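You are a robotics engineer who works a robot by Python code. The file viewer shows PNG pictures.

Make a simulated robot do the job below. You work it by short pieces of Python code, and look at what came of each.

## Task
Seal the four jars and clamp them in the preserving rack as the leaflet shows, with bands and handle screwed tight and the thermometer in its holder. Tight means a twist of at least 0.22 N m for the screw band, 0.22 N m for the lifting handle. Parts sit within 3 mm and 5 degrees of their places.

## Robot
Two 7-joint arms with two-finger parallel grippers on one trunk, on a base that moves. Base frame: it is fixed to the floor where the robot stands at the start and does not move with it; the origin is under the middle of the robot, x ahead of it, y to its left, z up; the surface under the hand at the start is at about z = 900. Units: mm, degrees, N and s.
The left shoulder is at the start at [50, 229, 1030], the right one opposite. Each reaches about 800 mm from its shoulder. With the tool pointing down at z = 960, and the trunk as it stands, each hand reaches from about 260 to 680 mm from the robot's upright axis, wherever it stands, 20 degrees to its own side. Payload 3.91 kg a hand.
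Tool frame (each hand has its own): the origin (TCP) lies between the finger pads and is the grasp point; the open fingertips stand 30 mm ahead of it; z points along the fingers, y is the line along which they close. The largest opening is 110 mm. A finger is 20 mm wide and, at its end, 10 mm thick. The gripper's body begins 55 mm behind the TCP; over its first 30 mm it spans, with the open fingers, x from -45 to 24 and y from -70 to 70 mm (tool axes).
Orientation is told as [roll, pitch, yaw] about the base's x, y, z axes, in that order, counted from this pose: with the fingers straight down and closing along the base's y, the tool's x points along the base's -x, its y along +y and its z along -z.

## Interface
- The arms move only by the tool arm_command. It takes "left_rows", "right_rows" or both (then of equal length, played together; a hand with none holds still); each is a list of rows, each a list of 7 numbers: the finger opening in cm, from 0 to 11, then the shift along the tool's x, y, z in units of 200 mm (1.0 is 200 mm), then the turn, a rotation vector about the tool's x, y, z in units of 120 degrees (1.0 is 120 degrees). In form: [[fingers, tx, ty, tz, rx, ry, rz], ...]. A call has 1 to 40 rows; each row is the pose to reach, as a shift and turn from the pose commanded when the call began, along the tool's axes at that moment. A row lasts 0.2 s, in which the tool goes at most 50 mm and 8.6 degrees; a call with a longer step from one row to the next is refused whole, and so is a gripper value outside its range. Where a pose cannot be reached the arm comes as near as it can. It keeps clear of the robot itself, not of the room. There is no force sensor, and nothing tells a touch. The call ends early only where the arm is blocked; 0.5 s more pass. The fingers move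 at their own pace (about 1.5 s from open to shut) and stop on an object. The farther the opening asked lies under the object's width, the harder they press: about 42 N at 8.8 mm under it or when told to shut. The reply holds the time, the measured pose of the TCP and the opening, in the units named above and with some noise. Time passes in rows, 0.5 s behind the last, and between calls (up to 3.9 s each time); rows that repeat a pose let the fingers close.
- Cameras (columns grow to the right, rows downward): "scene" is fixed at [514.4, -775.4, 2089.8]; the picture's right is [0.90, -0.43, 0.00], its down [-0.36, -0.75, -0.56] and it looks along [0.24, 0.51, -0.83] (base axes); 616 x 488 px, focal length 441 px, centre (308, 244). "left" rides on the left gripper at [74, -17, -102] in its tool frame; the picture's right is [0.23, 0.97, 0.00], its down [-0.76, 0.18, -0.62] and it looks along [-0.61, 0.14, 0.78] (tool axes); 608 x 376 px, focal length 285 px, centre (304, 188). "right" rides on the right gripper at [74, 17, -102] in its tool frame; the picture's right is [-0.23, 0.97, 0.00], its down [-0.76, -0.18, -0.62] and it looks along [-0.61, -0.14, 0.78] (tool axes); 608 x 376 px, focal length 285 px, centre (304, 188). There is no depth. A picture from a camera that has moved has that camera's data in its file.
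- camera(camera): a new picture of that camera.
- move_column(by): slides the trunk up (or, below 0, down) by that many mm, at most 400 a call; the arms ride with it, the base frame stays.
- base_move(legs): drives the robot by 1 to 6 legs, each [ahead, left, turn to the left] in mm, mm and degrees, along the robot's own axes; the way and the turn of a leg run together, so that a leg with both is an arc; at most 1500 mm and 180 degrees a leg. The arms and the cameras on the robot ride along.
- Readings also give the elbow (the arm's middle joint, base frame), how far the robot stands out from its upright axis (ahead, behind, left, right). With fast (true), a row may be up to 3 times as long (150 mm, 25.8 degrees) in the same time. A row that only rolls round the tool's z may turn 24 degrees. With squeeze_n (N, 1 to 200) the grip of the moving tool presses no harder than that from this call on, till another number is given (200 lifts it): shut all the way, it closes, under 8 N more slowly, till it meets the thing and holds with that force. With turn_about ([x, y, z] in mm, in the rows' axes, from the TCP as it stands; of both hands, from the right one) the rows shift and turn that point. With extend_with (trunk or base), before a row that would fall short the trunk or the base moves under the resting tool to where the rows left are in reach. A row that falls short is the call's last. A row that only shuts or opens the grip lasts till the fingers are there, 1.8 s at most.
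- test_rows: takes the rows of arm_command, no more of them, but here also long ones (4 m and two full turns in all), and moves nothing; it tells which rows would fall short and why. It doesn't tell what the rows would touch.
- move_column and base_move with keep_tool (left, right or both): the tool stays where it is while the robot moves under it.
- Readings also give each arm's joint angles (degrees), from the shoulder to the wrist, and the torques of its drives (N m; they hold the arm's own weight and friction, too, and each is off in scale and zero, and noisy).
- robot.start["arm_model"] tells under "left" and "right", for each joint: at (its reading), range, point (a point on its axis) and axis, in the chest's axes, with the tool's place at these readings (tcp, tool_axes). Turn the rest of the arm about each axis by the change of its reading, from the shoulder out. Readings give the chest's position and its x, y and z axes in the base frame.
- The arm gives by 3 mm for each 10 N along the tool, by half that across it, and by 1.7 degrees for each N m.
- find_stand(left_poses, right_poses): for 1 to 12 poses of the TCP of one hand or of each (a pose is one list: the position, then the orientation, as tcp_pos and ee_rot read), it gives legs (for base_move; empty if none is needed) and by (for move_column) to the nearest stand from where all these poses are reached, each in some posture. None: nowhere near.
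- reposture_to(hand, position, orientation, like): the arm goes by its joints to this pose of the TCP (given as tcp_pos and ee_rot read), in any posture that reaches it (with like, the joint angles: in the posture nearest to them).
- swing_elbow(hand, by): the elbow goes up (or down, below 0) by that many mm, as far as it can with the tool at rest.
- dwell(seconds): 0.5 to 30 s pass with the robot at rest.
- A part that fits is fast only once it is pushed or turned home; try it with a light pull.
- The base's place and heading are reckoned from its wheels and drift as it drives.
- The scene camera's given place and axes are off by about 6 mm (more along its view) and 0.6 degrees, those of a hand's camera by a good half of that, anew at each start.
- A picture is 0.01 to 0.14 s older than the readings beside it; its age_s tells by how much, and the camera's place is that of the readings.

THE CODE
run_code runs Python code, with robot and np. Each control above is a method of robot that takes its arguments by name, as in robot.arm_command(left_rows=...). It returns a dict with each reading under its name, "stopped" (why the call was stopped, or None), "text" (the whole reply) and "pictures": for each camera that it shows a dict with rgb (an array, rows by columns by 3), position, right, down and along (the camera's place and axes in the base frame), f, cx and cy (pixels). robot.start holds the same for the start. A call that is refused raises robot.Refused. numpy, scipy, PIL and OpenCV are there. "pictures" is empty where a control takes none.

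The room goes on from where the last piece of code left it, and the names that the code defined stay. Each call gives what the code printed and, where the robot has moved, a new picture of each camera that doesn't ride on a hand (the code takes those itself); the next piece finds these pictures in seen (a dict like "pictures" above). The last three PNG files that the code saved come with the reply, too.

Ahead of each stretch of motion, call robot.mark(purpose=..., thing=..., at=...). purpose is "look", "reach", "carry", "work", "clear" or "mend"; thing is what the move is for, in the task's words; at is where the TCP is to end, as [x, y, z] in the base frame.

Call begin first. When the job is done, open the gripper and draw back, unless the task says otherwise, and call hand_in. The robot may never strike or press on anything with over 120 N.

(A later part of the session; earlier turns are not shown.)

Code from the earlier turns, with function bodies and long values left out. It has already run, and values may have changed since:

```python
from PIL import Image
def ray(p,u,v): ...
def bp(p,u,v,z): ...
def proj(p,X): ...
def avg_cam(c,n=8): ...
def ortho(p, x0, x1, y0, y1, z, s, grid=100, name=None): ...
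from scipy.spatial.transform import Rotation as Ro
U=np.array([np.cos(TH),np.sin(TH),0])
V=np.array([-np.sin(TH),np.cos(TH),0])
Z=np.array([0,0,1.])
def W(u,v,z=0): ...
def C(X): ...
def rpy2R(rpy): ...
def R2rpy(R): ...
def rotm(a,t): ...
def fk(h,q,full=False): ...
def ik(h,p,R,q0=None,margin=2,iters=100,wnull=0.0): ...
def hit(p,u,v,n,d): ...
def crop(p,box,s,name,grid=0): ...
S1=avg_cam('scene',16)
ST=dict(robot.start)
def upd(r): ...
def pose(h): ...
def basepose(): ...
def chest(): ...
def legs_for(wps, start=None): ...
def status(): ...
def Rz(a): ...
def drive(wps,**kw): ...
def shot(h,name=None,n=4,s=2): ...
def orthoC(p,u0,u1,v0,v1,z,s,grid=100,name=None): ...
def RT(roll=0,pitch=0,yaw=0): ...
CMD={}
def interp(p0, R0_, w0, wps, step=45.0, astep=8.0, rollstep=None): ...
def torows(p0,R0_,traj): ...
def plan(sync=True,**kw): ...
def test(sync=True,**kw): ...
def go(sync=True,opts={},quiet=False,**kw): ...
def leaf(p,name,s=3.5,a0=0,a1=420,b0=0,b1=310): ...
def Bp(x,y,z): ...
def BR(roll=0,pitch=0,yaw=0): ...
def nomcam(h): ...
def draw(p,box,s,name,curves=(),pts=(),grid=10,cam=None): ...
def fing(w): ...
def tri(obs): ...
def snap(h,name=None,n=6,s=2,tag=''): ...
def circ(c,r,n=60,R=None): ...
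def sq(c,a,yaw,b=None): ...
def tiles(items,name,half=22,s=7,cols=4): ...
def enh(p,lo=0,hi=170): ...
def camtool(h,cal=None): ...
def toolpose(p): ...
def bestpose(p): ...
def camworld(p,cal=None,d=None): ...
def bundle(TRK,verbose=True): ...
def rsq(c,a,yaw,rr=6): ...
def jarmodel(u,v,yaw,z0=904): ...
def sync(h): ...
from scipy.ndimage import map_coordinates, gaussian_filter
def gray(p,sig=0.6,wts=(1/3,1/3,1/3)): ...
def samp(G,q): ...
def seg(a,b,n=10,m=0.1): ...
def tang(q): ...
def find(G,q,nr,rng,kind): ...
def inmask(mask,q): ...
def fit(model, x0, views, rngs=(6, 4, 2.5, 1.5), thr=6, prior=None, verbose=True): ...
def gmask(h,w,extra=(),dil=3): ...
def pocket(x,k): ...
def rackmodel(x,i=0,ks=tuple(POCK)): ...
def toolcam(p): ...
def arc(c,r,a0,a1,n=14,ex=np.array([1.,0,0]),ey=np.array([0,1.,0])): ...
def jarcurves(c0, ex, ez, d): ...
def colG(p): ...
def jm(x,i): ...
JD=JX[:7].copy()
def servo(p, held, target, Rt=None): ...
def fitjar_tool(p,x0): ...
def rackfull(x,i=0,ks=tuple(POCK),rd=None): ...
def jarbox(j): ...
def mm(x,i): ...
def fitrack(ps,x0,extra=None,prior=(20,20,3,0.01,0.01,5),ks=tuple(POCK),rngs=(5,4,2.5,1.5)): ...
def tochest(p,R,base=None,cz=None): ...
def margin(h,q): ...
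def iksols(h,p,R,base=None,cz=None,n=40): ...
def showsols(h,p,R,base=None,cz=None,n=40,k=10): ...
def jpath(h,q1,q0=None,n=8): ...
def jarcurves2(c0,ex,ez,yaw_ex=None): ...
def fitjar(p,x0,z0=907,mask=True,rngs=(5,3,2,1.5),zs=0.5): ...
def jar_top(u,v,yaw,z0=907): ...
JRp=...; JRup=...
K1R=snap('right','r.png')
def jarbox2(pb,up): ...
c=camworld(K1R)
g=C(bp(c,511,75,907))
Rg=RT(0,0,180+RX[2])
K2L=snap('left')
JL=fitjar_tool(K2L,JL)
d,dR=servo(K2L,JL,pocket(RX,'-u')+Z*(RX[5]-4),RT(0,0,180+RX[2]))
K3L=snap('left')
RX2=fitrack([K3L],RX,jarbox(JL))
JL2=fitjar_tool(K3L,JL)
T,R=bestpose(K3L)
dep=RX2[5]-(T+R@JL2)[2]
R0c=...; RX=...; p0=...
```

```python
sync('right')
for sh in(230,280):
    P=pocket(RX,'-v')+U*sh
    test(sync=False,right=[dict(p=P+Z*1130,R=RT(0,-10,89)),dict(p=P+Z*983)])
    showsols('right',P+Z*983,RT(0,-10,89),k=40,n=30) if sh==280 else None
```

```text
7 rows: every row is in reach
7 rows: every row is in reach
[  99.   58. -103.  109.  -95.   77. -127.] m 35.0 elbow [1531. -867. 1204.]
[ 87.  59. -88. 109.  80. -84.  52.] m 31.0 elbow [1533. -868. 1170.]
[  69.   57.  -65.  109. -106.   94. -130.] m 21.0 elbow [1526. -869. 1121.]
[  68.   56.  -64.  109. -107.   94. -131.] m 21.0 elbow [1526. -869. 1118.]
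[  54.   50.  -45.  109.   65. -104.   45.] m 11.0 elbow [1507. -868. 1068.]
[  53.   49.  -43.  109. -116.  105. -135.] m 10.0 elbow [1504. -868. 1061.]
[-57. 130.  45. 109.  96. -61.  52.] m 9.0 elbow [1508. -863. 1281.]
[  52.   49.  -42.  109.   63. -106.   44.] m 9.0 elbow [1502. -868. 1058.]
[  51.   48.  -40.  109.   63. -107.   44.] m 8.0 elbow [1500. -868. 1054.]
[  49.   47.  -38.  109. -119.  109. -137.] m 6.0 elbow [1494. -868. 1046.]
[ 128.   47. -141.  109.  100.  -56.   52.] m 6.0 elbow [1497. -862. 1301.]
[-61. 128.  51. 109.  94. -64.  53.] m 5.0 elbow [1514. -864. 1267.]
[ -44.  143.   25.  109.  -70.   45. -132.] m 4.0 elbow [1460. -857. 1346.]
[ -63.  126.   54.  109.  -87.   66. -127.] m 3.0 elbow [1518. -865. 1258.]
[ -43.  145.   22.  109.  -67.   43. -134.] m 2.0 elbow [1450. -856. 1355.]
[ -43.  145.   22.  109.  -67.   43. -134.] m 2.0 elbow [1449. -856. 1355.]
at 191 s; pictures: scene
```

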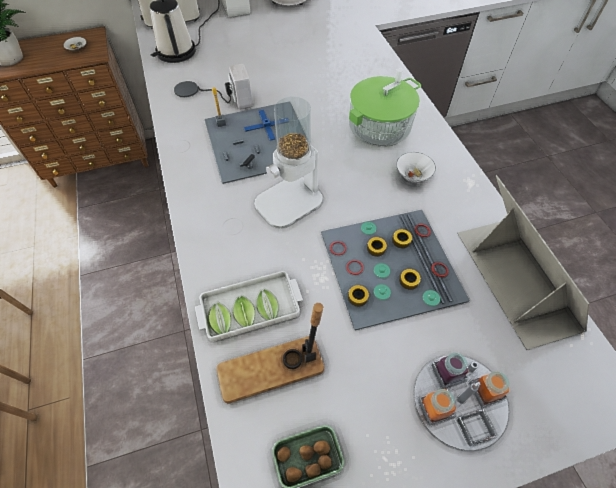

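```python
T=pocket(RX,'-v')
robot.mark(purpose='carry',thing='purple jar',at=(T+Z*983).tolist())
drive([(760,-1101,90.35)])
K1R=snap('right')
RX=fitrack([K1R],RX,jarbox2(JRp,JRup),rngs=(10,7,5,4,2.5,1.5))
def fitjar_tool2(p,pb,up):
    def m(x,i):
        u_=rotm([0,1.,0],np.radians(x[3]))@np.array([0,0,-1.]); ex=np.cross([0,1.,0],-u_)
        return jarcurves(np.array(x[:3]),ex,u_,JD)
    a0=np.degrees(np.arctan2(-up[0],-up[2]))
    x=fit(m,list(pb)+[a0],[(toolcam(p),colG(p),None)],rngs=(3,2,1.5),thr=5,prior=[3,3,1,1])
    return x[:3],rotm([0,1.,0],np.radians(x[3]))@np.array([0,0,-1.]),x[3]
JRp,JRup,al=fitjar_tool2(K1R,JRp,JRup)
sync('right'); T=pocket(RX,'-v'); Rg=RT(0,-al,90+RX[2]); P=T+Z*946-Rg@JRp
go(sync=False,right=[dict(p=P+Z*80-V*10,R=Rg,n=3),dict(p=P,n=3)])
K2R=snap('right')
RX=fitrack([K2R],RX,jarbox2(JRp,JRup),rngs=(5,4,2.5,1.5))
draw(camworld(K2R),(100,0,550,260),3.3,'a.png',[P for P,k in rackfull(RX)]);
d,dR=servo(K2R,JRp,pocket(RX,'-v')+Z*(RX[5]-4),RT(0,-al,90+RX[2])); print(C(d),np.degrees(Ro.from_matrix(dR).as_rotvec()))
```

```text
legs [[1.9, 291.3, 0.0]]
t 193.6 base uvh [  754.2 -1102.7] 90.15 chest z 1179.8 out [420.0, 295.0, 572.0, 520.0]
  left [ 454.7 -764.5 1190.5] [ -0.1   0.1 110.2] w 72.1 q [130.5, 67.4, -96.4, 115.8, -61.4, 110.5, -107.3]
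  right [1011.3 -713.6 1188.6] [-0.2 -9.9 90.2] w 57.2 q [-13.1, 133.7, 33.8, 114.9, -52.6, 76.9, -137.6]
fit [1033.61 -553.58   -0.4    74.2    32.7   930.52] n 60 of 359 med 0.16 inl 1.0
fit [ 8.76 -0.33 75.06 10.05] n 76 of 82 med 0.29 inl 0.88
right n 6 t 195.2 at [1033.4 -631.7 1019.9] err [ 0.7  0.5 -1.5] [0.15 0.1  0.07] w 57.2 q [-41.5, 135.4, 30.1, 108.7, -70.6, 54.8, -135.7] cz 1179.5
fit [1033.98 -555.15   -0.71   74.2    32.71  931.75] n 71 of 359 med 0.18 inl 0.96
[  0.11065945  -1.46138842 -17.16043502] [-0.10060915 -0.06803024 -0.41401689]
at 195 s; pictures: scene, a.png
```

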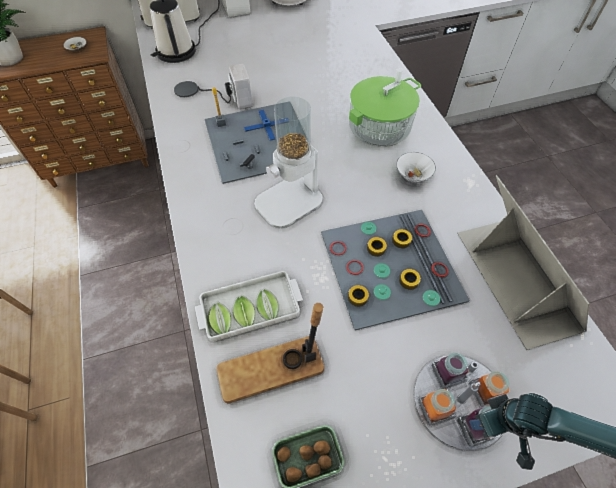

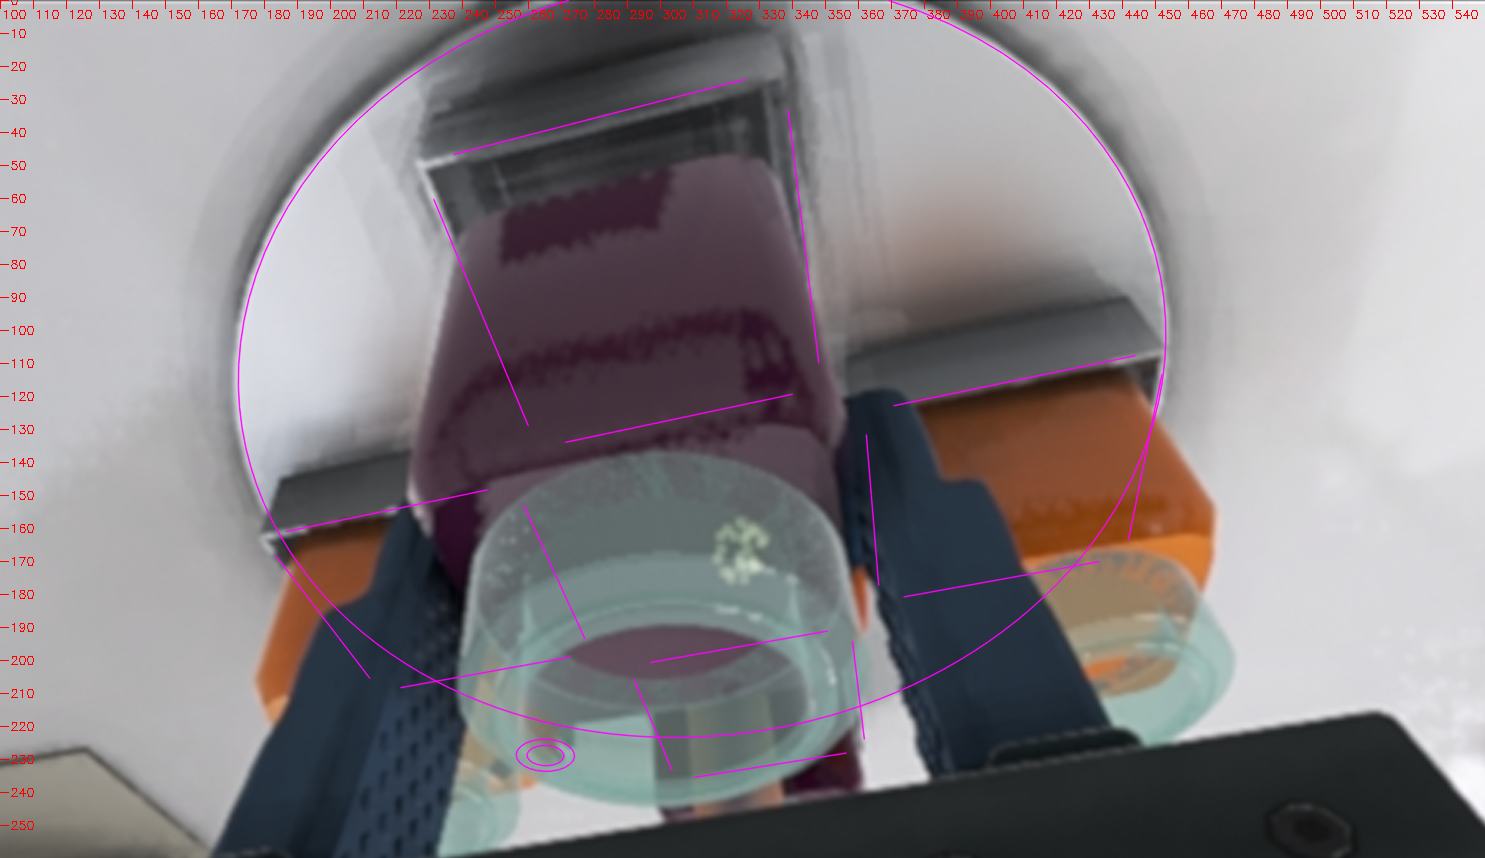

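```python
p0,R0c=CMD['right']
go(sync=False,right=[dict(p=p0+d+Z*10,R=dR@R0c,n=1),dict(p=p0+d,n=2),dict(p=p0+d-Z*22,n=3),dict(n=1)])
K3R=snap('right')
RX2=fitrack([K3R],RX,jarbox2(JRp,JRup)); J2,up2,al2=fitjar_tool2(K3R,JRp,JRup); T,R=bestpose(K3R); dep=RX2[5]-(T+R@J2)[2]; print('jar',C(T+R@J2).round(1),'pocket',C(pocket(RX2,'-v')).round(1),'depth',dep)
if dep>22:
    RX=RX2.copy(); p0,R0c=CMD['right']
    robot.mark(purpose='clear',thing='purple jar',at=Bp(400,-300,1150).tolist())
    go(sync=False,right=[dict(p=p0+Z*2,w=72,n=2),dict(n=1),dict(p=p0+Z*110-V*15,n=3),dict(p=Bp(400,-300,1150),R=BR(0,-10,0),n=2)])
    K4R=snap('right','r.png')
```

```text
right n 7 t 196.7 at [1034.7 -632.9  982.8] err [1.9 0.9 0.5] [0.54 0.27 0.  ] w 57.2 q [-45.6, 136.1, 28.0, 109.5, -75.2, 49.1, -132.0] cz 1179.5
fit [1034.52 -554.77   -0.72   74.2    32.71  929.97] n 69 of 359 med 0.18 inl 0.96
fit [ 9.72 -0.38 74.51 10.66] n 75 of 82 med 0.25 inl 0.91
jar [1034.4 -629.1  907.7] pocket [1033.6 -629.     0. ] depth 22.3163260019561
right n 8 t 198.8 at [1054.7 -702.8 1150.1] err [ 1.3 -0.9  0.1] [ 0.3   0.1  -0.08] w 72.7 q [-15.6, 125.4, 30.1, 116.1, -61.6, 76.3, -140.1] cz 1179.4
at 199 s; pictures: scene, r.png
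```

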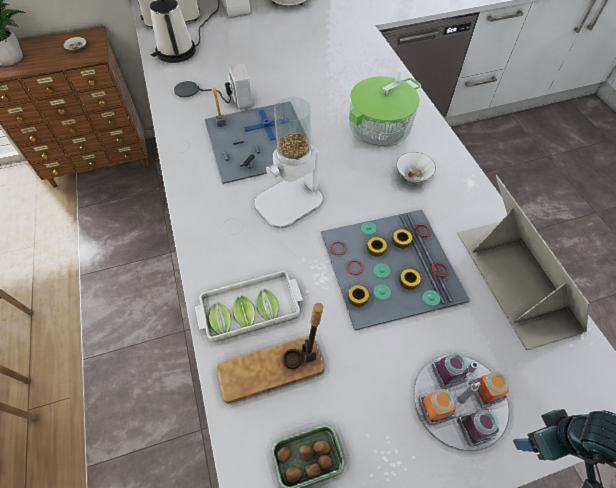

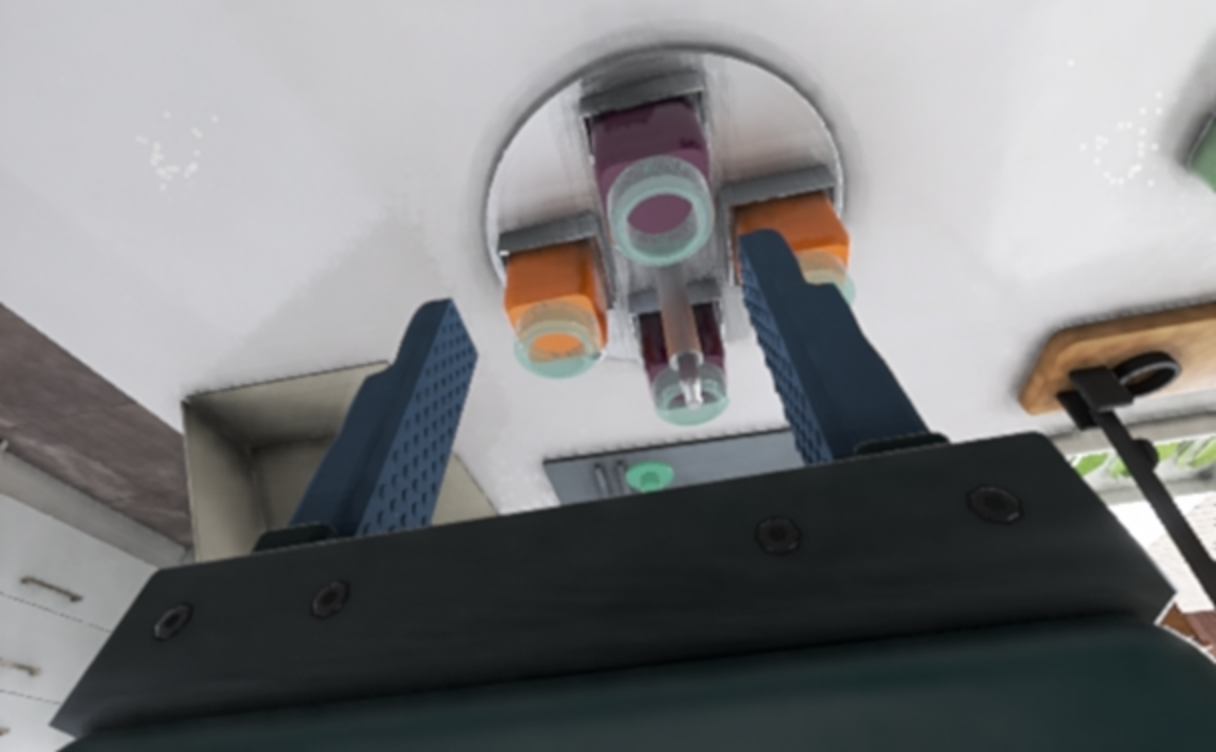

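```python
for k in('-v','+u','+v'):
    P=C(pocket(RX,k)); print(k,P.round(1)); fitjar(K4R,P[:2],zs=3,rngs=(3,2,1.5))
c=camworld(K4R); o,d1=ray(c,552,207); _,d2=ray(c,606,290); n=np.cross(d1,d2)
offs=W(1034.5-1092,-554.8+526)
o2,ds=ray(S1,318,304); o2=o2+offs; t=(o-o2)@n/(ds@n); print('lever top (scene frame)',C(o2+ds*t-offs).round())
pc,Rc=tochest(Bp(380,-260,1190),BR(0,-10,0)); q,e=ik('right',pc,Rc,[130,55,-107,110,-58,90,-124]); print(q.round(),e); jpath('right',q,n=8)
```

```text
-v [1033.6 -629.     0. ]
fit [1034.43 -627.9   905.02] n 67 of 68 med 0.15 inl 1.0
+u [1108.7 -555.7    0. ]
fit [1110.23 -554.54  905.35] n 48 of 68 med 0.43 inl 0.83
+v [1035.4 -480.6    0. ]
fit [1036.24 -473.81  901.07] n 47 of 68 med 0.2 inl 0.91
lever top (scene frame) [ 770. -285. 1208.]
[ 138.   61. -107.  116.  -67.   97. -126.] 0.014659036450295199
[1053. -703. 1150.] [ -0. -10.  90.] elbow [1229. -980. 1356.]
[1114. -724. 1162.] [  6. -12.  77.] elbow [ 1255. -1037.  1327.]
[1143. -742. 1155.] [ 14. -11.  69.] elbow [ 1275. -1068.  1281.]
[1140. -746. 1140.] [21. -8. 67.] elbow [ 1288. -1069.  1232.]
[1114. -739. 1131.] [26. -6. 70.] elbow [ 1292. -1044.  1196.]
[1075. -728. 1133.] [27. -5. 76.] elbow [ 1290. -1004.  1184.]
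[1038. -721. 1146.] [22. -6. 83.] elbow [1280. -962. 1200.]
[1015. -720. 1165.] [13. -7. 88.] elbow [1264. -935. 1242.]
[1014. -722. 1190.] [  0. -10.  90.] elbow [1244. -932. 1299.]
at 199 s; pictures: none, as the robot has not moved
```

```python
MAP={'t':np.zeros(2),'a':0.}   # odom(counter) = Rz(a)*map + t
def setmap(m,o,a): MAP['a']=a; MAP['t']=np.asarray(o[:2])-Rz(a)[:2,:2]@np.asarray(m[:2],float)
def m2o(u,v): return Rz(MAP['a'])[:2,:2]@np.array([u,v],float)+MAP['t']
def o2m(u,v): return Rz(-MAP['a'])[:2,:2]@(np.array([u,v],float)-MAP['t'])
def M(u,v,z): return W(*m2o(u,v),z)
def drivem(wps,**kw):
    r=drive([(*m2o(u,v),h+MAP['a']) for u,v,h in wps],**kw); print('map',o2m(*C(basepose()[:2])).round()); return r
ITEM={}
for k,(q,z) in dict(ring1=((338.2,248.3),909),ring2=((354.8,267.6),909),ring3=((422.8,230.3),915),ring4=((439.8,269.5),915),lid1=((368.5,228),910),lid2=((382,270.5),910),lid3=((382.3,292),910),lid4=((431.3,297.8),910),
  band1=((402.7,236.8),930),band2=((377.3,244.6),930),band3=((410.5,277.5),930),band4=((358.6,294),930),mA=((321.3,231.8),907),mB=((421.8,210),907),mC=((469.3,300.5),907),mD=((355,330),907),rack=((461.2,400.8),907)).items():
    ITEM[k]=C(bp(S1,*q,z))[:2]; print(k,ITEM[k].round(),end=' ')
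setmap(ITEM['rack'],RX[:2],RX[2])
robot.mark(purpose='reach',thing='rubber rings',at=M(*ITEM['ring2'],936).tolist())
r=upd(robot.reposture_to(hand='right',position=Bp(380,-260,1190).tolist(),orientation=R2rpy(BR(0,-10,0)).tolist(),like=q.tolist())); status()
drivem([(430,-1110,85),(90,-800,75),(115,10,65)])
V1R=snap('right','r.png')
```

```text
ring1 [948.  24.] ring2 [972. -61.] ring3 [1236.    2.] ring4 [1219. -151.] lid1 [1071.   69.] lid2 [1049.  -97.] lid3 [1020. -167.] lid4 [1152. -230.] band1 [1155.  -11.] band2 [1065.  -14.] band3 [1114. -156.] band4 [ 944. -161.] mA [917. 104.] mB [1275.   86.] mC [1257. -271.] mD [ 898. -255.] rack [1091. -524.] Traceback (most recent call last):
  File "code63", line 15, in <module>
    r=upd(robot.reposture_to(hand='right',position=Bp(380,-260,1190).tolist(),orientation=R2rpy(BR(0,-10,0)).tolist(),like=q.tolist())); status()
                                                                                                                           ^^^^^^^^
AttributeError: 'tuple' object has no attribute 'tolist'
at 199 s; pictures: none, as the robot has not moved
```

```python
r=upd(robot.reposture_to(hand='right',position=Bp(380,-260,1190).tolist(),orientation=R2rpy(BR(0,-10,0)).tolist(),like=[138,61,-107,116,-67,97,-126])); status()
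drivem([(430,-1110,85),(90,-800,75),(115,-10,65)])
V1R=snap('right','r.png')
```

```text
t 204.7 base uvh [  754.5 -1102.7] 90.15 chest z 1179.6 out [412.0, 295.0, 572.0, 557.0]
  left [ 454.8 -765.3 1191.2] [  0.    0.1 110.2] w 72.1 q [130.5, 67.4, -96.4, 115.9, -61.5, 110.5, -107.3]
  right [1012.1 -722.5 1190.2] [ 0.2 -9.9 90. ] w 72.7 q [132.6, 61.7, -100.4, 116.2, -67.9, 99.7, -124.6]
legs [[-48.1, 386.2, -5.87], [246.6, 389.2, -10.0], [751.9, 247.0, -10.0]]
t 216.2 base uvh [ 31.1 -38. ] 65.25 chest z 1179.0 out [411.0, 295.0, 572.0, 558.0]
  left [ -93.6  392.2 1191.8] [ 0.   0.  84.9] w 72.1 q [130.5, 67.4, -96.4, 115.8, -61.5, 110.5, -107.3]
  right [ 430.2  193.4 1191.1] [  0.2 -10.   64.8] w 72.7 q [132.5, 61.7, -100.4, 116.2, -68.0, 99.7, -124.7]
map [ 81. -20.]
at 216 s; pictures: scene, r.png
```

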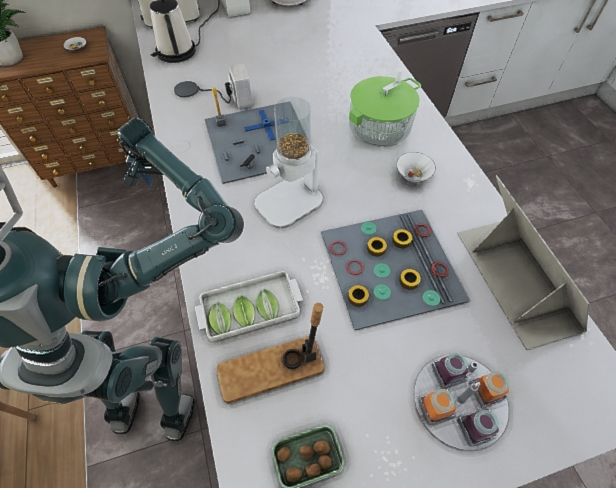

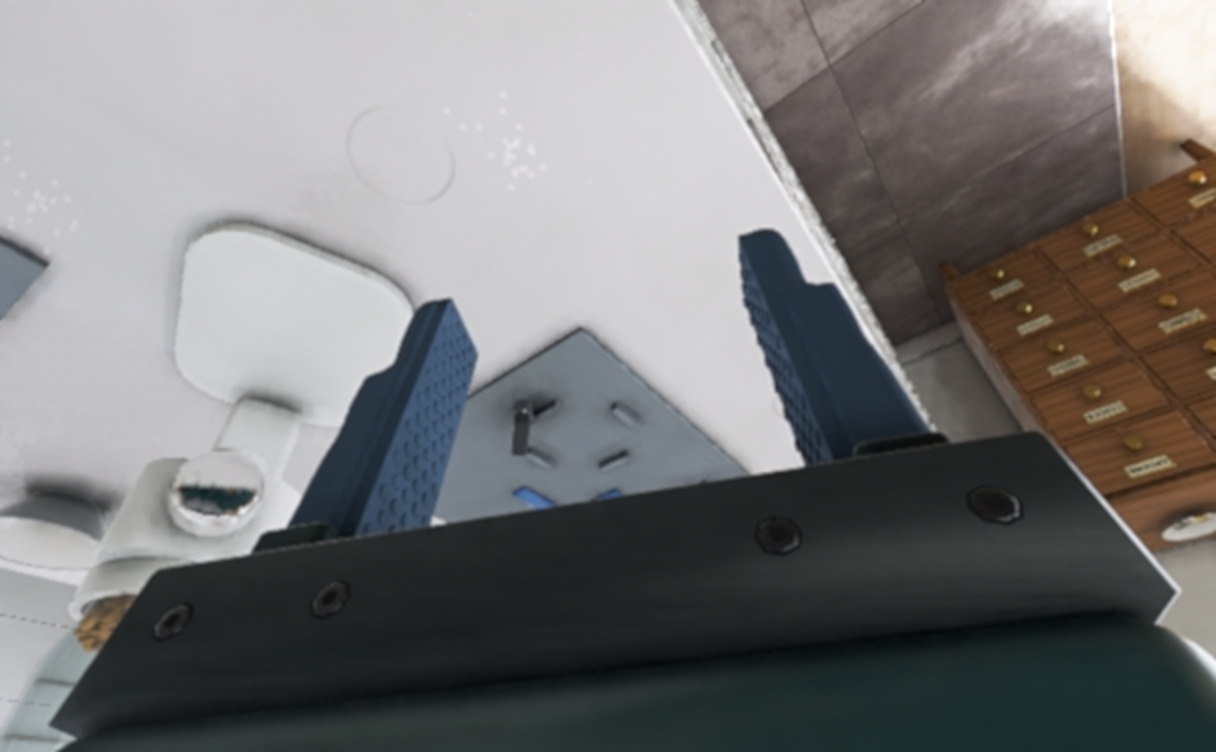

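```python
c=camworld(V1R)
a=C(bp(c,24.5,132,907))[:2]; b=C(bp(c,290.5,164.5,907))[:2]; e1=C(bp(c,336,0,901)); e2=C(bp(c,412,138,901))
ITEM['m1A']=C(bp(S1,222.3,183,907))[:2]
print(a,b,e1,e2,ITEM['m1A'],o2m(*a),o2m(*b),o2m(*e1[:2]),o2m(*e2[:2]))
ang=-np.degrees(np.arctan2(e2[0]-e1[0],e2[1]-e1[1])); print(ang)
print('edge distance',e1[0]+(e2[0]-e1[0])*(-38-e1[1])/(e2[1]-e1[1])-31.1)
```

```text
[855.30507583  78.00507453] [594.89605814 391.43202238] [392.35082659 231.96555117 901.        ] [402.73251989 482.96772901 901.        ] [648.38062037 416.77265871] [903.5512539  106.00039425] [639.2381356  416.14210964] [438.70551128 254.15200856] [445.94351519 505.26450155]
-2.3684589802535583
edge distance 350.084789784556
at 216 s; pictures: none, as the robot has not moved
```

```python
setmap(ITEM['mA'],a,-1.0)
drive([(76,-38,65.25)])
sync('right'); r2=m2o(*ITEM['ring2']); print(r2,m2o(*ITEM['ring1']))
wps=[dict(p=W(660,80,1130),R=RT(0,-12,35),w=70),dict(p=W(r2[0]-25,r2[1],1030),R=RT(0,-8,5))]
r=test(sync=False,right=wps+[dict(p=W(r2[0],r2[1],937),R=RT(0,-5,5))])
if 'every row' in r['text']:
    go(sync=False,right=wps); V2R=snap('right','r.png')
```

```text
legs [[18.8, -40.8, 0.0]]
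t 217.5 base uvh [ 77.1 -34.4] 64.85 chest z 1179.5 out [412.0, 295.0, 571.0, 558.0]
  left [ -48.5  393.  1191.7] [ 0.   0.  84.9] w 72.1 q [130.5, 67.4, -96.4, 115.8, -61.5, 110.5, -107.3]
  right [ 474.4  193.4 1190.6] [ 0.2 -9.9 64.7] w 72.7 q [132.5, 61.7, -100.4, 116.2, -68.0, 99.7, -124.7]
[907.37620626 -87.26327875] [884.19191973  -2.6501481 ]
16 rows: every row is in reach
right n 13 t 221.1 at [ 879.5  -88.  1028.5] err [-2.9 -0.7 -1.5] [ 0.21 -0.08  0.18] w 69.5 q [123.7, 94.7, -111.3, 59.8, -101.8, 91.9, -155.5] cz 1181.1
at 221 s; pictures: scene, r.png
```

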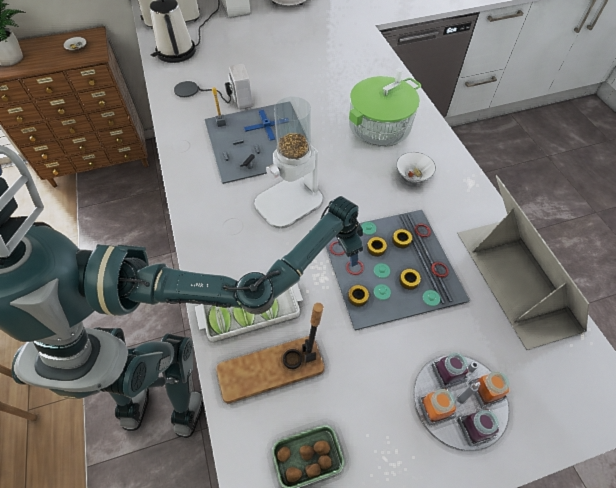

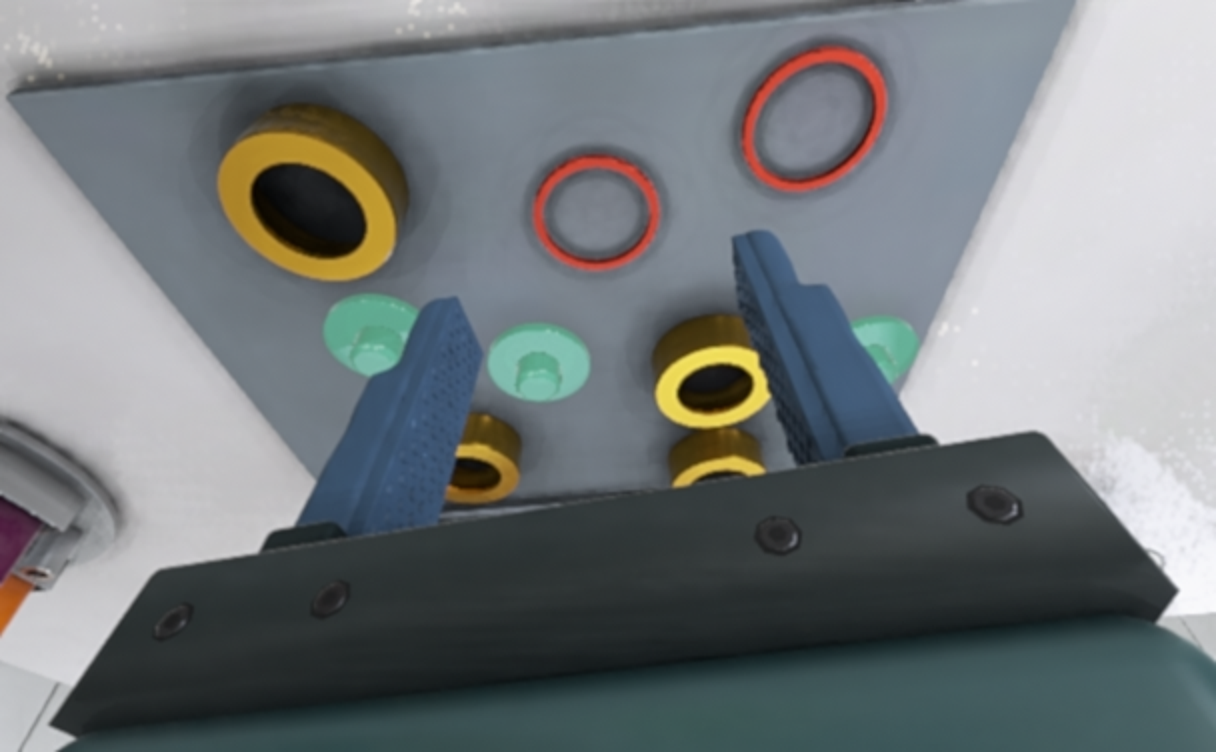

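```python
def redG(p): 
    a=p['rgb'].astype(float); return gaussian_filter(a[...,0]-0.5*(a[...,1]+a[...,2]),0.5)
c=camworld(V2R)
orthoC(c,840,1030,-240,50,910,5,10,'b.png')
crop(V2R,(255,15,455,145),8,'a.png',10);
print(C(bp(c,299,106.5,910)),C(bp(c,407.5,60,910)))
```

```text
[911.96103718 -89.58683748 910.        ] [887.30815293  -5.9446429  910.        ]
at 221 s; pictures: b.png, a.png
```

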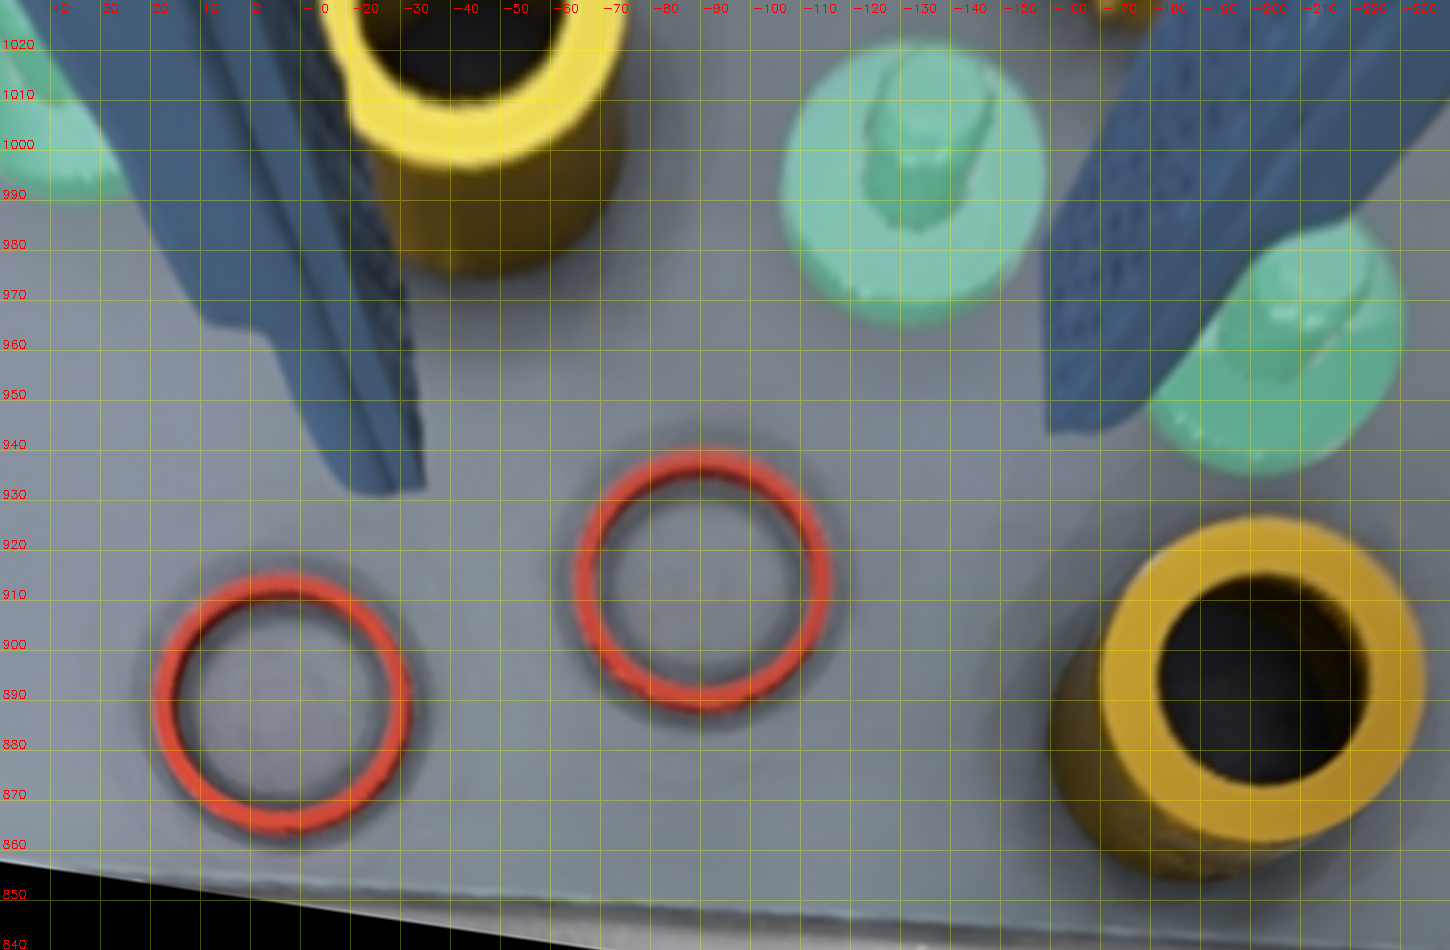

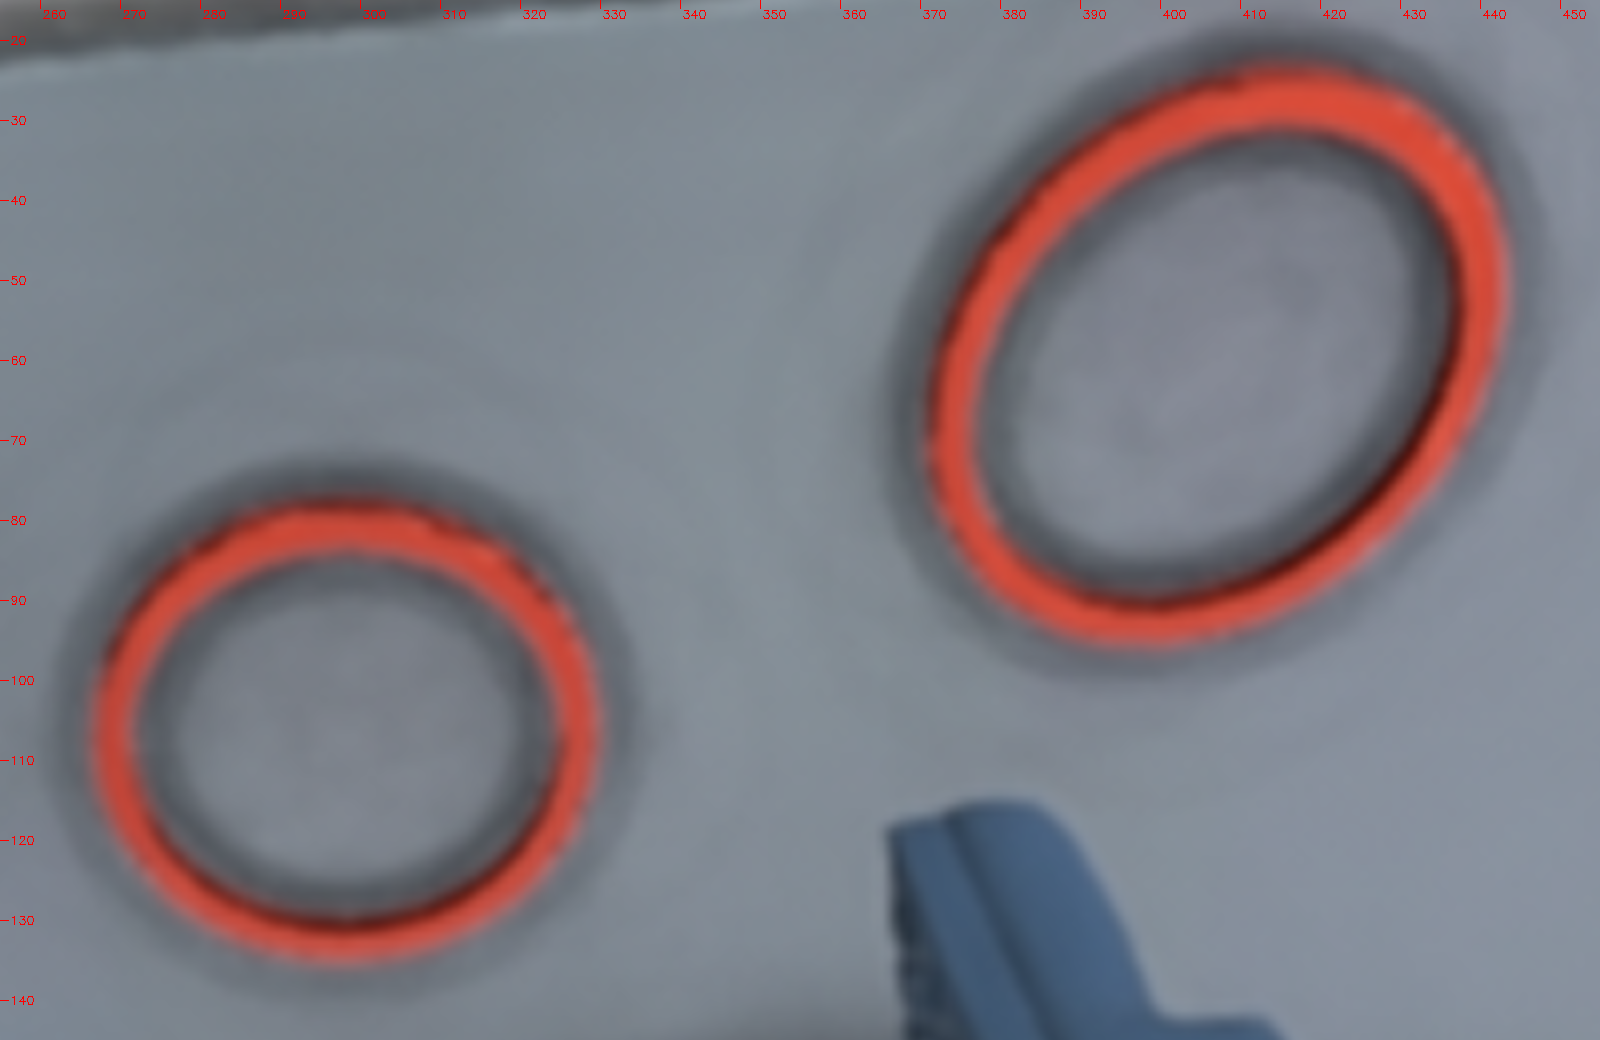

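```python
RO,RI=26.0,21.8
def ringcurves(c,ro=None,ri=None,R=None): return [(circ(c,ro or RO,48,R),'up'),(circ(c,ri or RI,48,R),'down')]
def orient(curves,cam,cen):
    # 'up' = brighter inside for outer circle, independent of winding
    out=[]
    for P,k in curves:
        q=proj(cam,P); area=np.sum(q[:-1,0]*q[1:,1]-q[1:,0]*q[:-1,1])
        out.append((P if area>0 else P[::-1],k))
    return out
def fitring(p,x0,zs=2,free=False,rngs=(4,3,2,1.5),mask=True):
    c=camworld(p); G=gray(p,0.5,(1,-0.35,-0.35))
    m=lambda x,i: orient(ringcurves(W(*x[:3]),x[3],x[4]),c,None)
    return fit(m,list(x0[:3])+[RO,RI],[(c,G,gmask(p['h'],p['w'],[],2) if mask else None)],rngs=rngs,thr=10,prior=[10,10,zs]+([1,1] if free else [0.02,0.02]))
G2=fitring(V2R,[914.5,-90.5,910],zs=0.1,free=True); G1=fitring(V2R,[889,-6,910],zs=0.1,free=True)
Rg=RT(0,-6,5); HELD=np.array([3,0,28.])
P=W(G2[0],G2[1],909+8)-Rg@HELD
sync('right')
go(sync=False,right=[dict(p=P+Z*30,R=Rg,w=66,n=2),dict(p=P,n=2)])
V3R=snap('right','r.png'); G2b=fitring(V3R,G2,zs=3)
T,R=bestpose(V3R); print('ring top centre in tool',(R.T@(W(*G2b[:3])-T)).round(1))
```

```text
fit [914.2  -90.39 910.    25.81  21.74] n 98 of 98 med 0.14 inl 1.0
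fit [889.54  -6.26 910.    25.72  21.82] n 98 of 98 med 0.14 inl 0.99
right n 4 t 222.9 at [916.1 -89.8 946.7] err [1.8 0.6 1.5] [-0.22  0.18 -0.37] w 65.8 q [102.0, 81.6, -122.6, 36.0, -73.4, 73.8, -167.1] cz 1181.1
fit [915.26 -91.29 909.16  26.    22.35] n 83 of 98 med 0.15 inl 0.96
ring top centre in tool [ 4.5 -0.9 36.7]
at 223 s; pictures: scene, r.png
```

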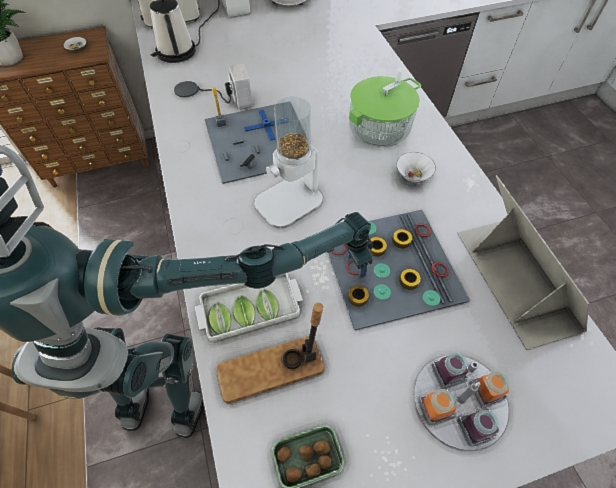

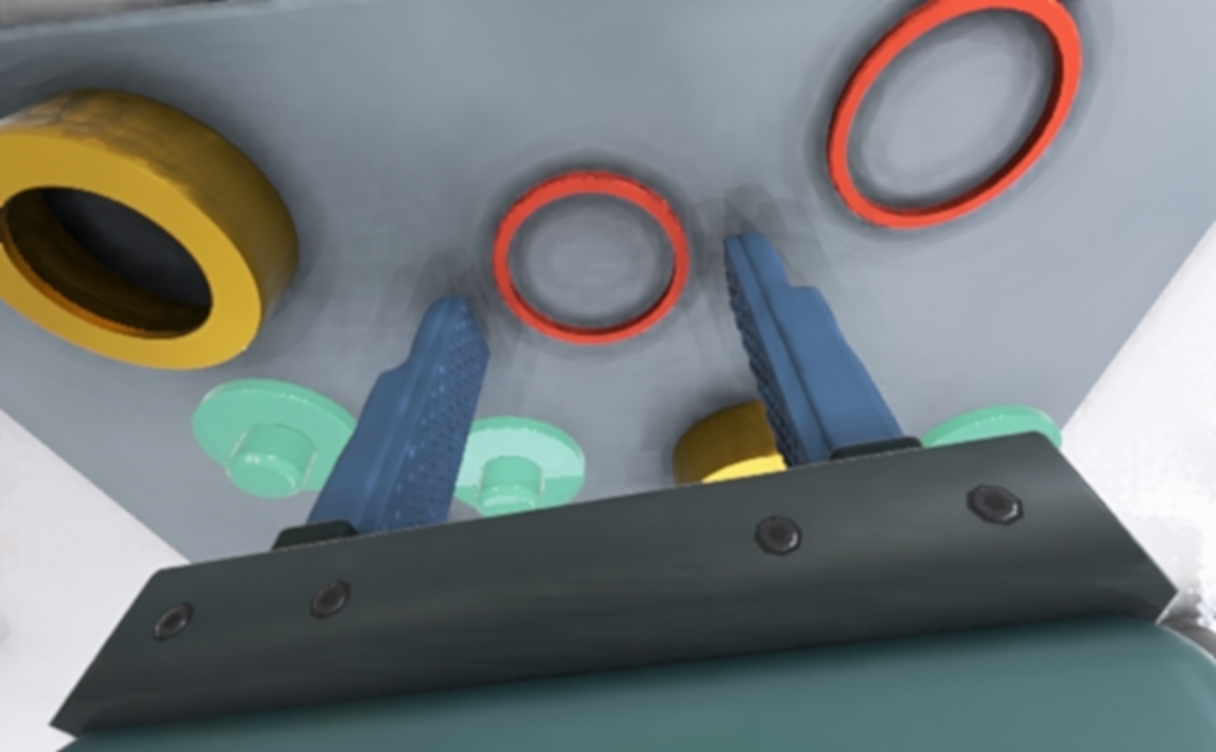

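```python
p0,R0c=CMD['right']
go(sync=False,right=[dict(p=p0-Z*9.7+R0c@[0,-0.9,0],n=2),dict(n=1)])
V4R=snap('right'); G2c=fitring(V4R,G2b,zs=3); T,R=bestpose(V4R); print('ring top centre in tool',(R.T@(W(*G2c[:3])-T)).round(1), ST['right_joint torques'])
crop(V4R,(200,60,420,210),6,'a.png');
```

```text
right n 3 t 223.6 at [915.  -90.7 937.9] err [0.7 0.5 2.4] [-0.12  0.19 -0.36] w 65.8 q [99.8, 81.2, -122.7, 35.3, -71.3, 72.5, -167.6] cz 1181.7
fit [915.04 -91.49 908.25  26.    22.44] n 81 of 98 med 0.1 inl 0.94
ring top centre in tool [ 2.8 -0.9 30.1] [5.28, -3.01, 1.58, -1.03, 0.07, 0.06, 0.02]
at 224 s; pictures: scene, a.png
```

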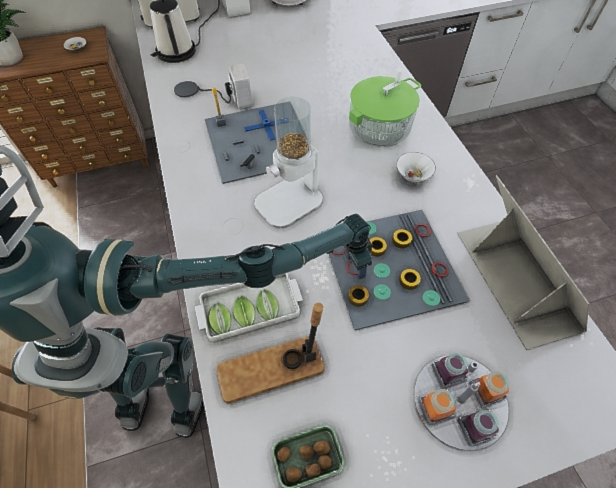

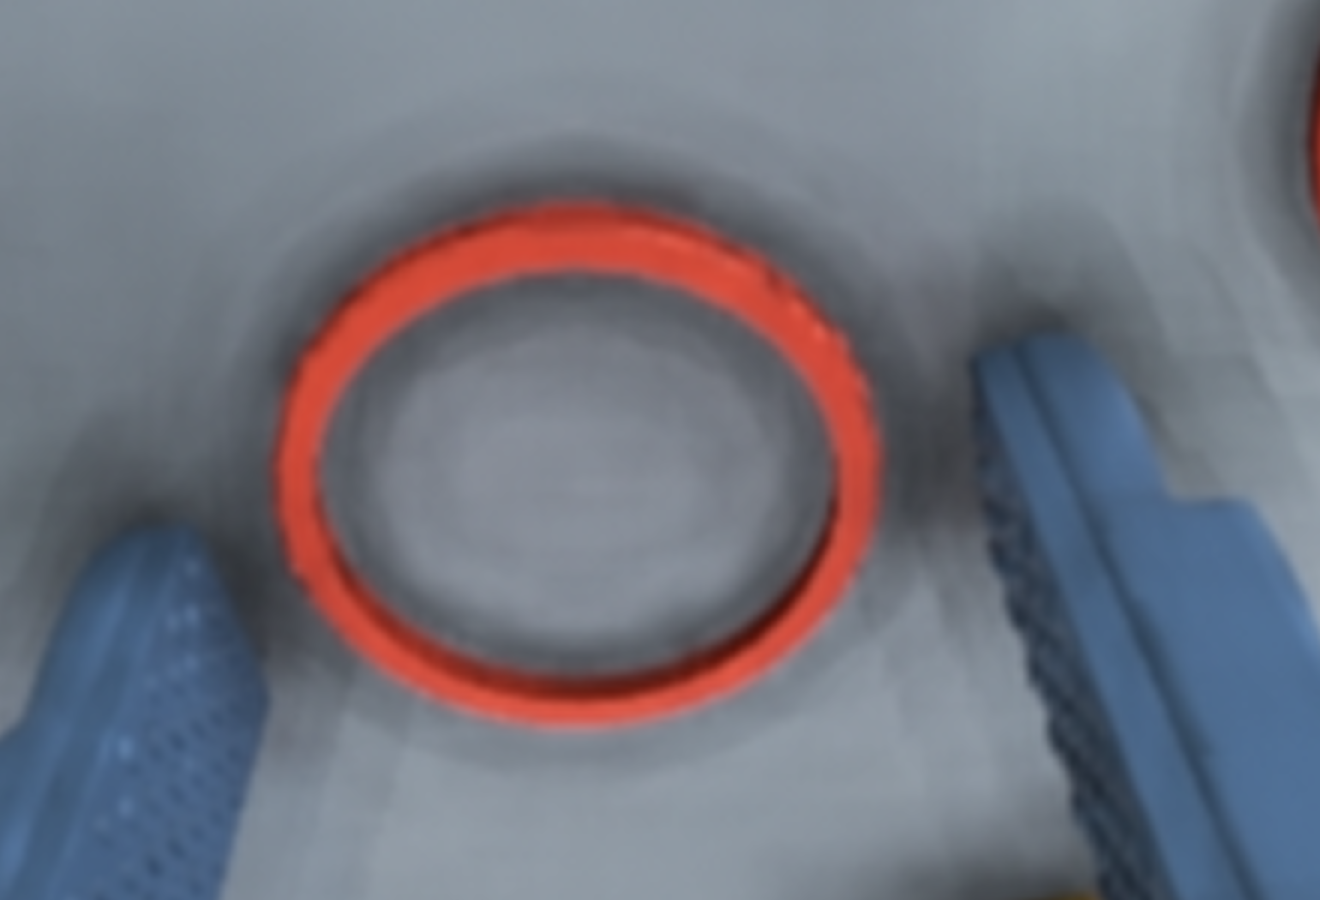

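```python
_snap=snap
def snap(h,name=None,n=6,s=2,tag=''):
    p=_snap(h,name,n,s,tag); p['tau']=np.array(ST[h+'_joint torques']); return p
V4R['tau']=np.array(ST['right_joint torques'])
def force(p0,p1):
    h=p1['h']; t,R,P,A=fk(h,p1['q'],True); tip=t+R@[0,0,30]; J=np.cross(A,tip-P)/1000
    F=np.linalg.lstsq(J,-(p1['tau']-p0['tau']),rcond=None)[0]; return C(p1['chest'][1]@F).round(1)
p0,R0c=CMD['right']
go(sync=False,right=[dict(p=p0-Z*1.5,n=1)])
V5R=snap('right'); G2d=fitring(V5R,G2c,zs=3); T,R=bestpose(V5R); print('ring top centre in tool',(R.T@(W(*G2d[:3])-T)).round(1), V5R['tau'],force(V4R,V5R))
```

```text
right n 1 t 224.1 at [915.  -90.7 937.9] err [0.7 0.5 3.9] [-0.12  0.19 -0.36] w 65.8 q [99.5, 80.9, -122.7, 34.9, -70.9, 72.5, -167.9] cz 1181.6
fit [914.95 -91.28 908.35  26.    22.42] n 84 of 98 med 0.12 inl 0.92
ring top centre in tool [ 2.8 -0.9 30. ] [ 3.91 -2.8   1.24 -1.07  0.15 -0.11 -0.05] [-1.9 -0.1  4.8]
at 224 s; pictures: scene
```

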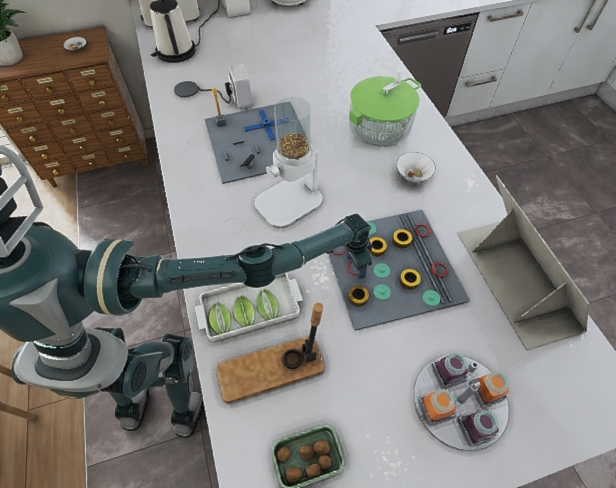

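```python
p0,R0c=CMD['right']
go(sync=False,right=[dict(p=p0+Z*3.6,n=1),dict(w=30,n=5)],opts=dict(squeeze_n=15))
V6R=snap('right'); print(force(V5R,V6R))
p0,R0c=CMD['right']
robot.mark(purpose='carry',thing='rubber ring',at=Bp(380,-260,1190).tolist())
if 47<ST['right_width']<55:
    go(sync=False,right=[dict(p=p0+Z*10,n=1),dict(p=p0+Z*70-U*25,n=2)])
V7R=snap('right')
Image.fromarray(np.hstack([crop(V6R,(220,70,390,210),4.5,None),crop(V7R,(220,70,390,210),4.5,None)])).save('a.png')
```

```text
right n 6 t 226.3 at [915.7 -90.4 938.3] err [1.3 0.8 0.7] [-0.02  0.2  -0.45] w 50.2 q [100.1, 81.4, -122.5, 35.7, -71.9, 72.5, -167.4] cz 1181.3
[ 3.   0.6 -7.5]
right n 3 t 227.5 at [ 893.   -90.6 1010.6] err [3.6 0.7 3. ] [-0.01  0.1  -0.45] w 50.2 q [117.4, 90.5, -112.7, 51.5, -95.3, 87.9, -158.7] cz 1181.3
at 228 s; pictures: scene, a.png
```

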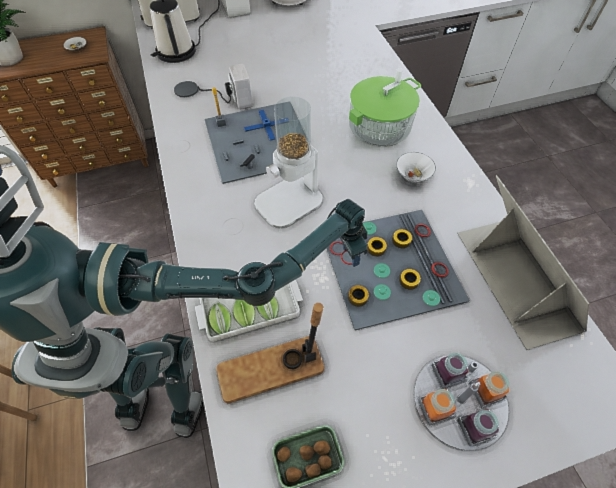

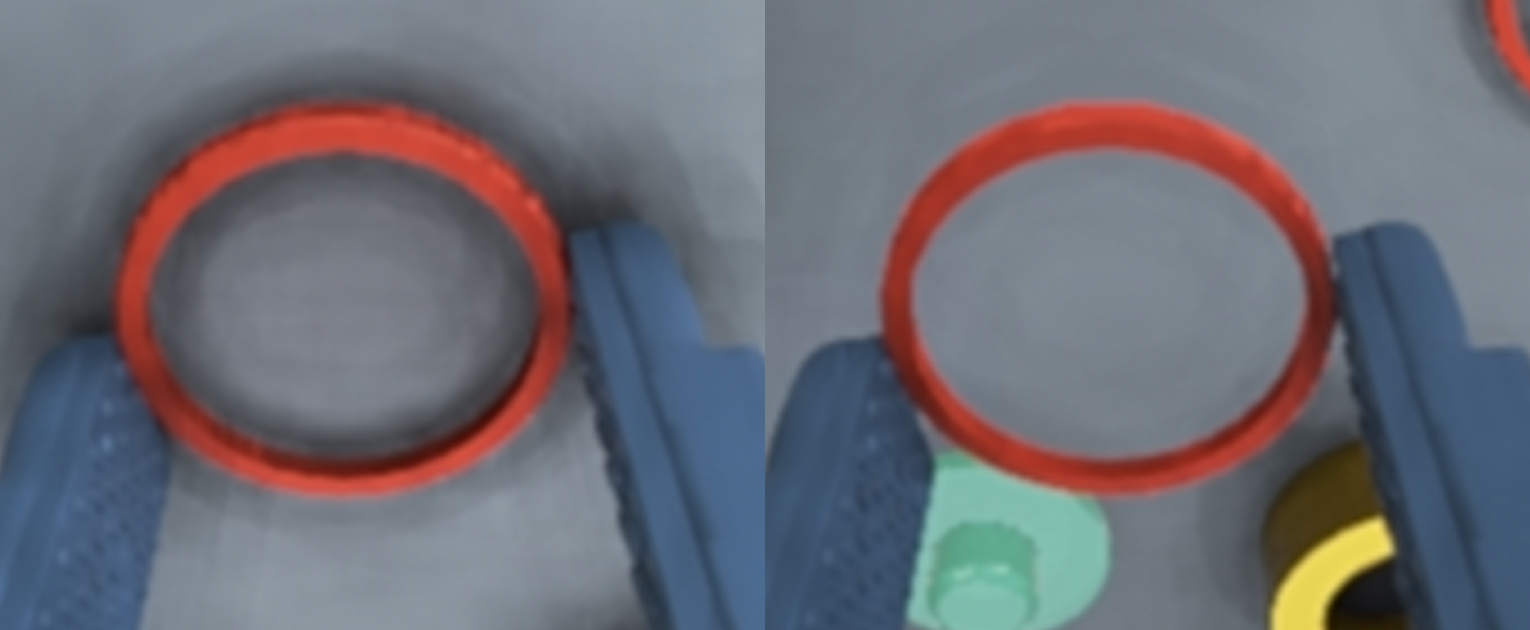

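```python
pc,Rc=tochest(Bp(380,-260,1170),BR(0,-6,0)); q_,e=ik('right',pc,Rc,[130,60,-104,116,-68,97,-125]); print(q_.round(),e); jpath('right',q_,n=8)
```

```text
[ 131.   60. -104.  115.  -68.   98. -126.] 0.0003633575244996312
[ 891.  -90. 1010.] [ 0. -6.  5.] elbow [ 593. -205. 1182.]
[ 868.   -6. 1041.] [ 4. -7. 12.] elbow [ 599. -188. 1192.]
[ 830.   67. 1073.] [ 7. -8. 19.] elbow [ 603. -172. 1204.]
[ 779.  126. 1103.] [ 9. -8. 26.] elbow [ 606. -156. 1217.]
[ 720.  171. 1129.] [ 9. -9. 34.] elbow [ 607. -140. 1230.]
[ 656.  200. 1149.] [ 9. -9. 42.] elbow [ 607. -124. 1244.]
[ 591.  213. 1163.] [ 7. -8. 50.] elbow [ 605. -109. 1258.]
[ 529.  212. 1170.] [ 4. -7. 58.] elbow [ 601.  -95. 1273.]
[ 474.  199. 1170.] [ 0. -6. 65.] elbow [ 596.  -81. 1289.]
at 228 s; pictures: none, as the robot has not moved
```

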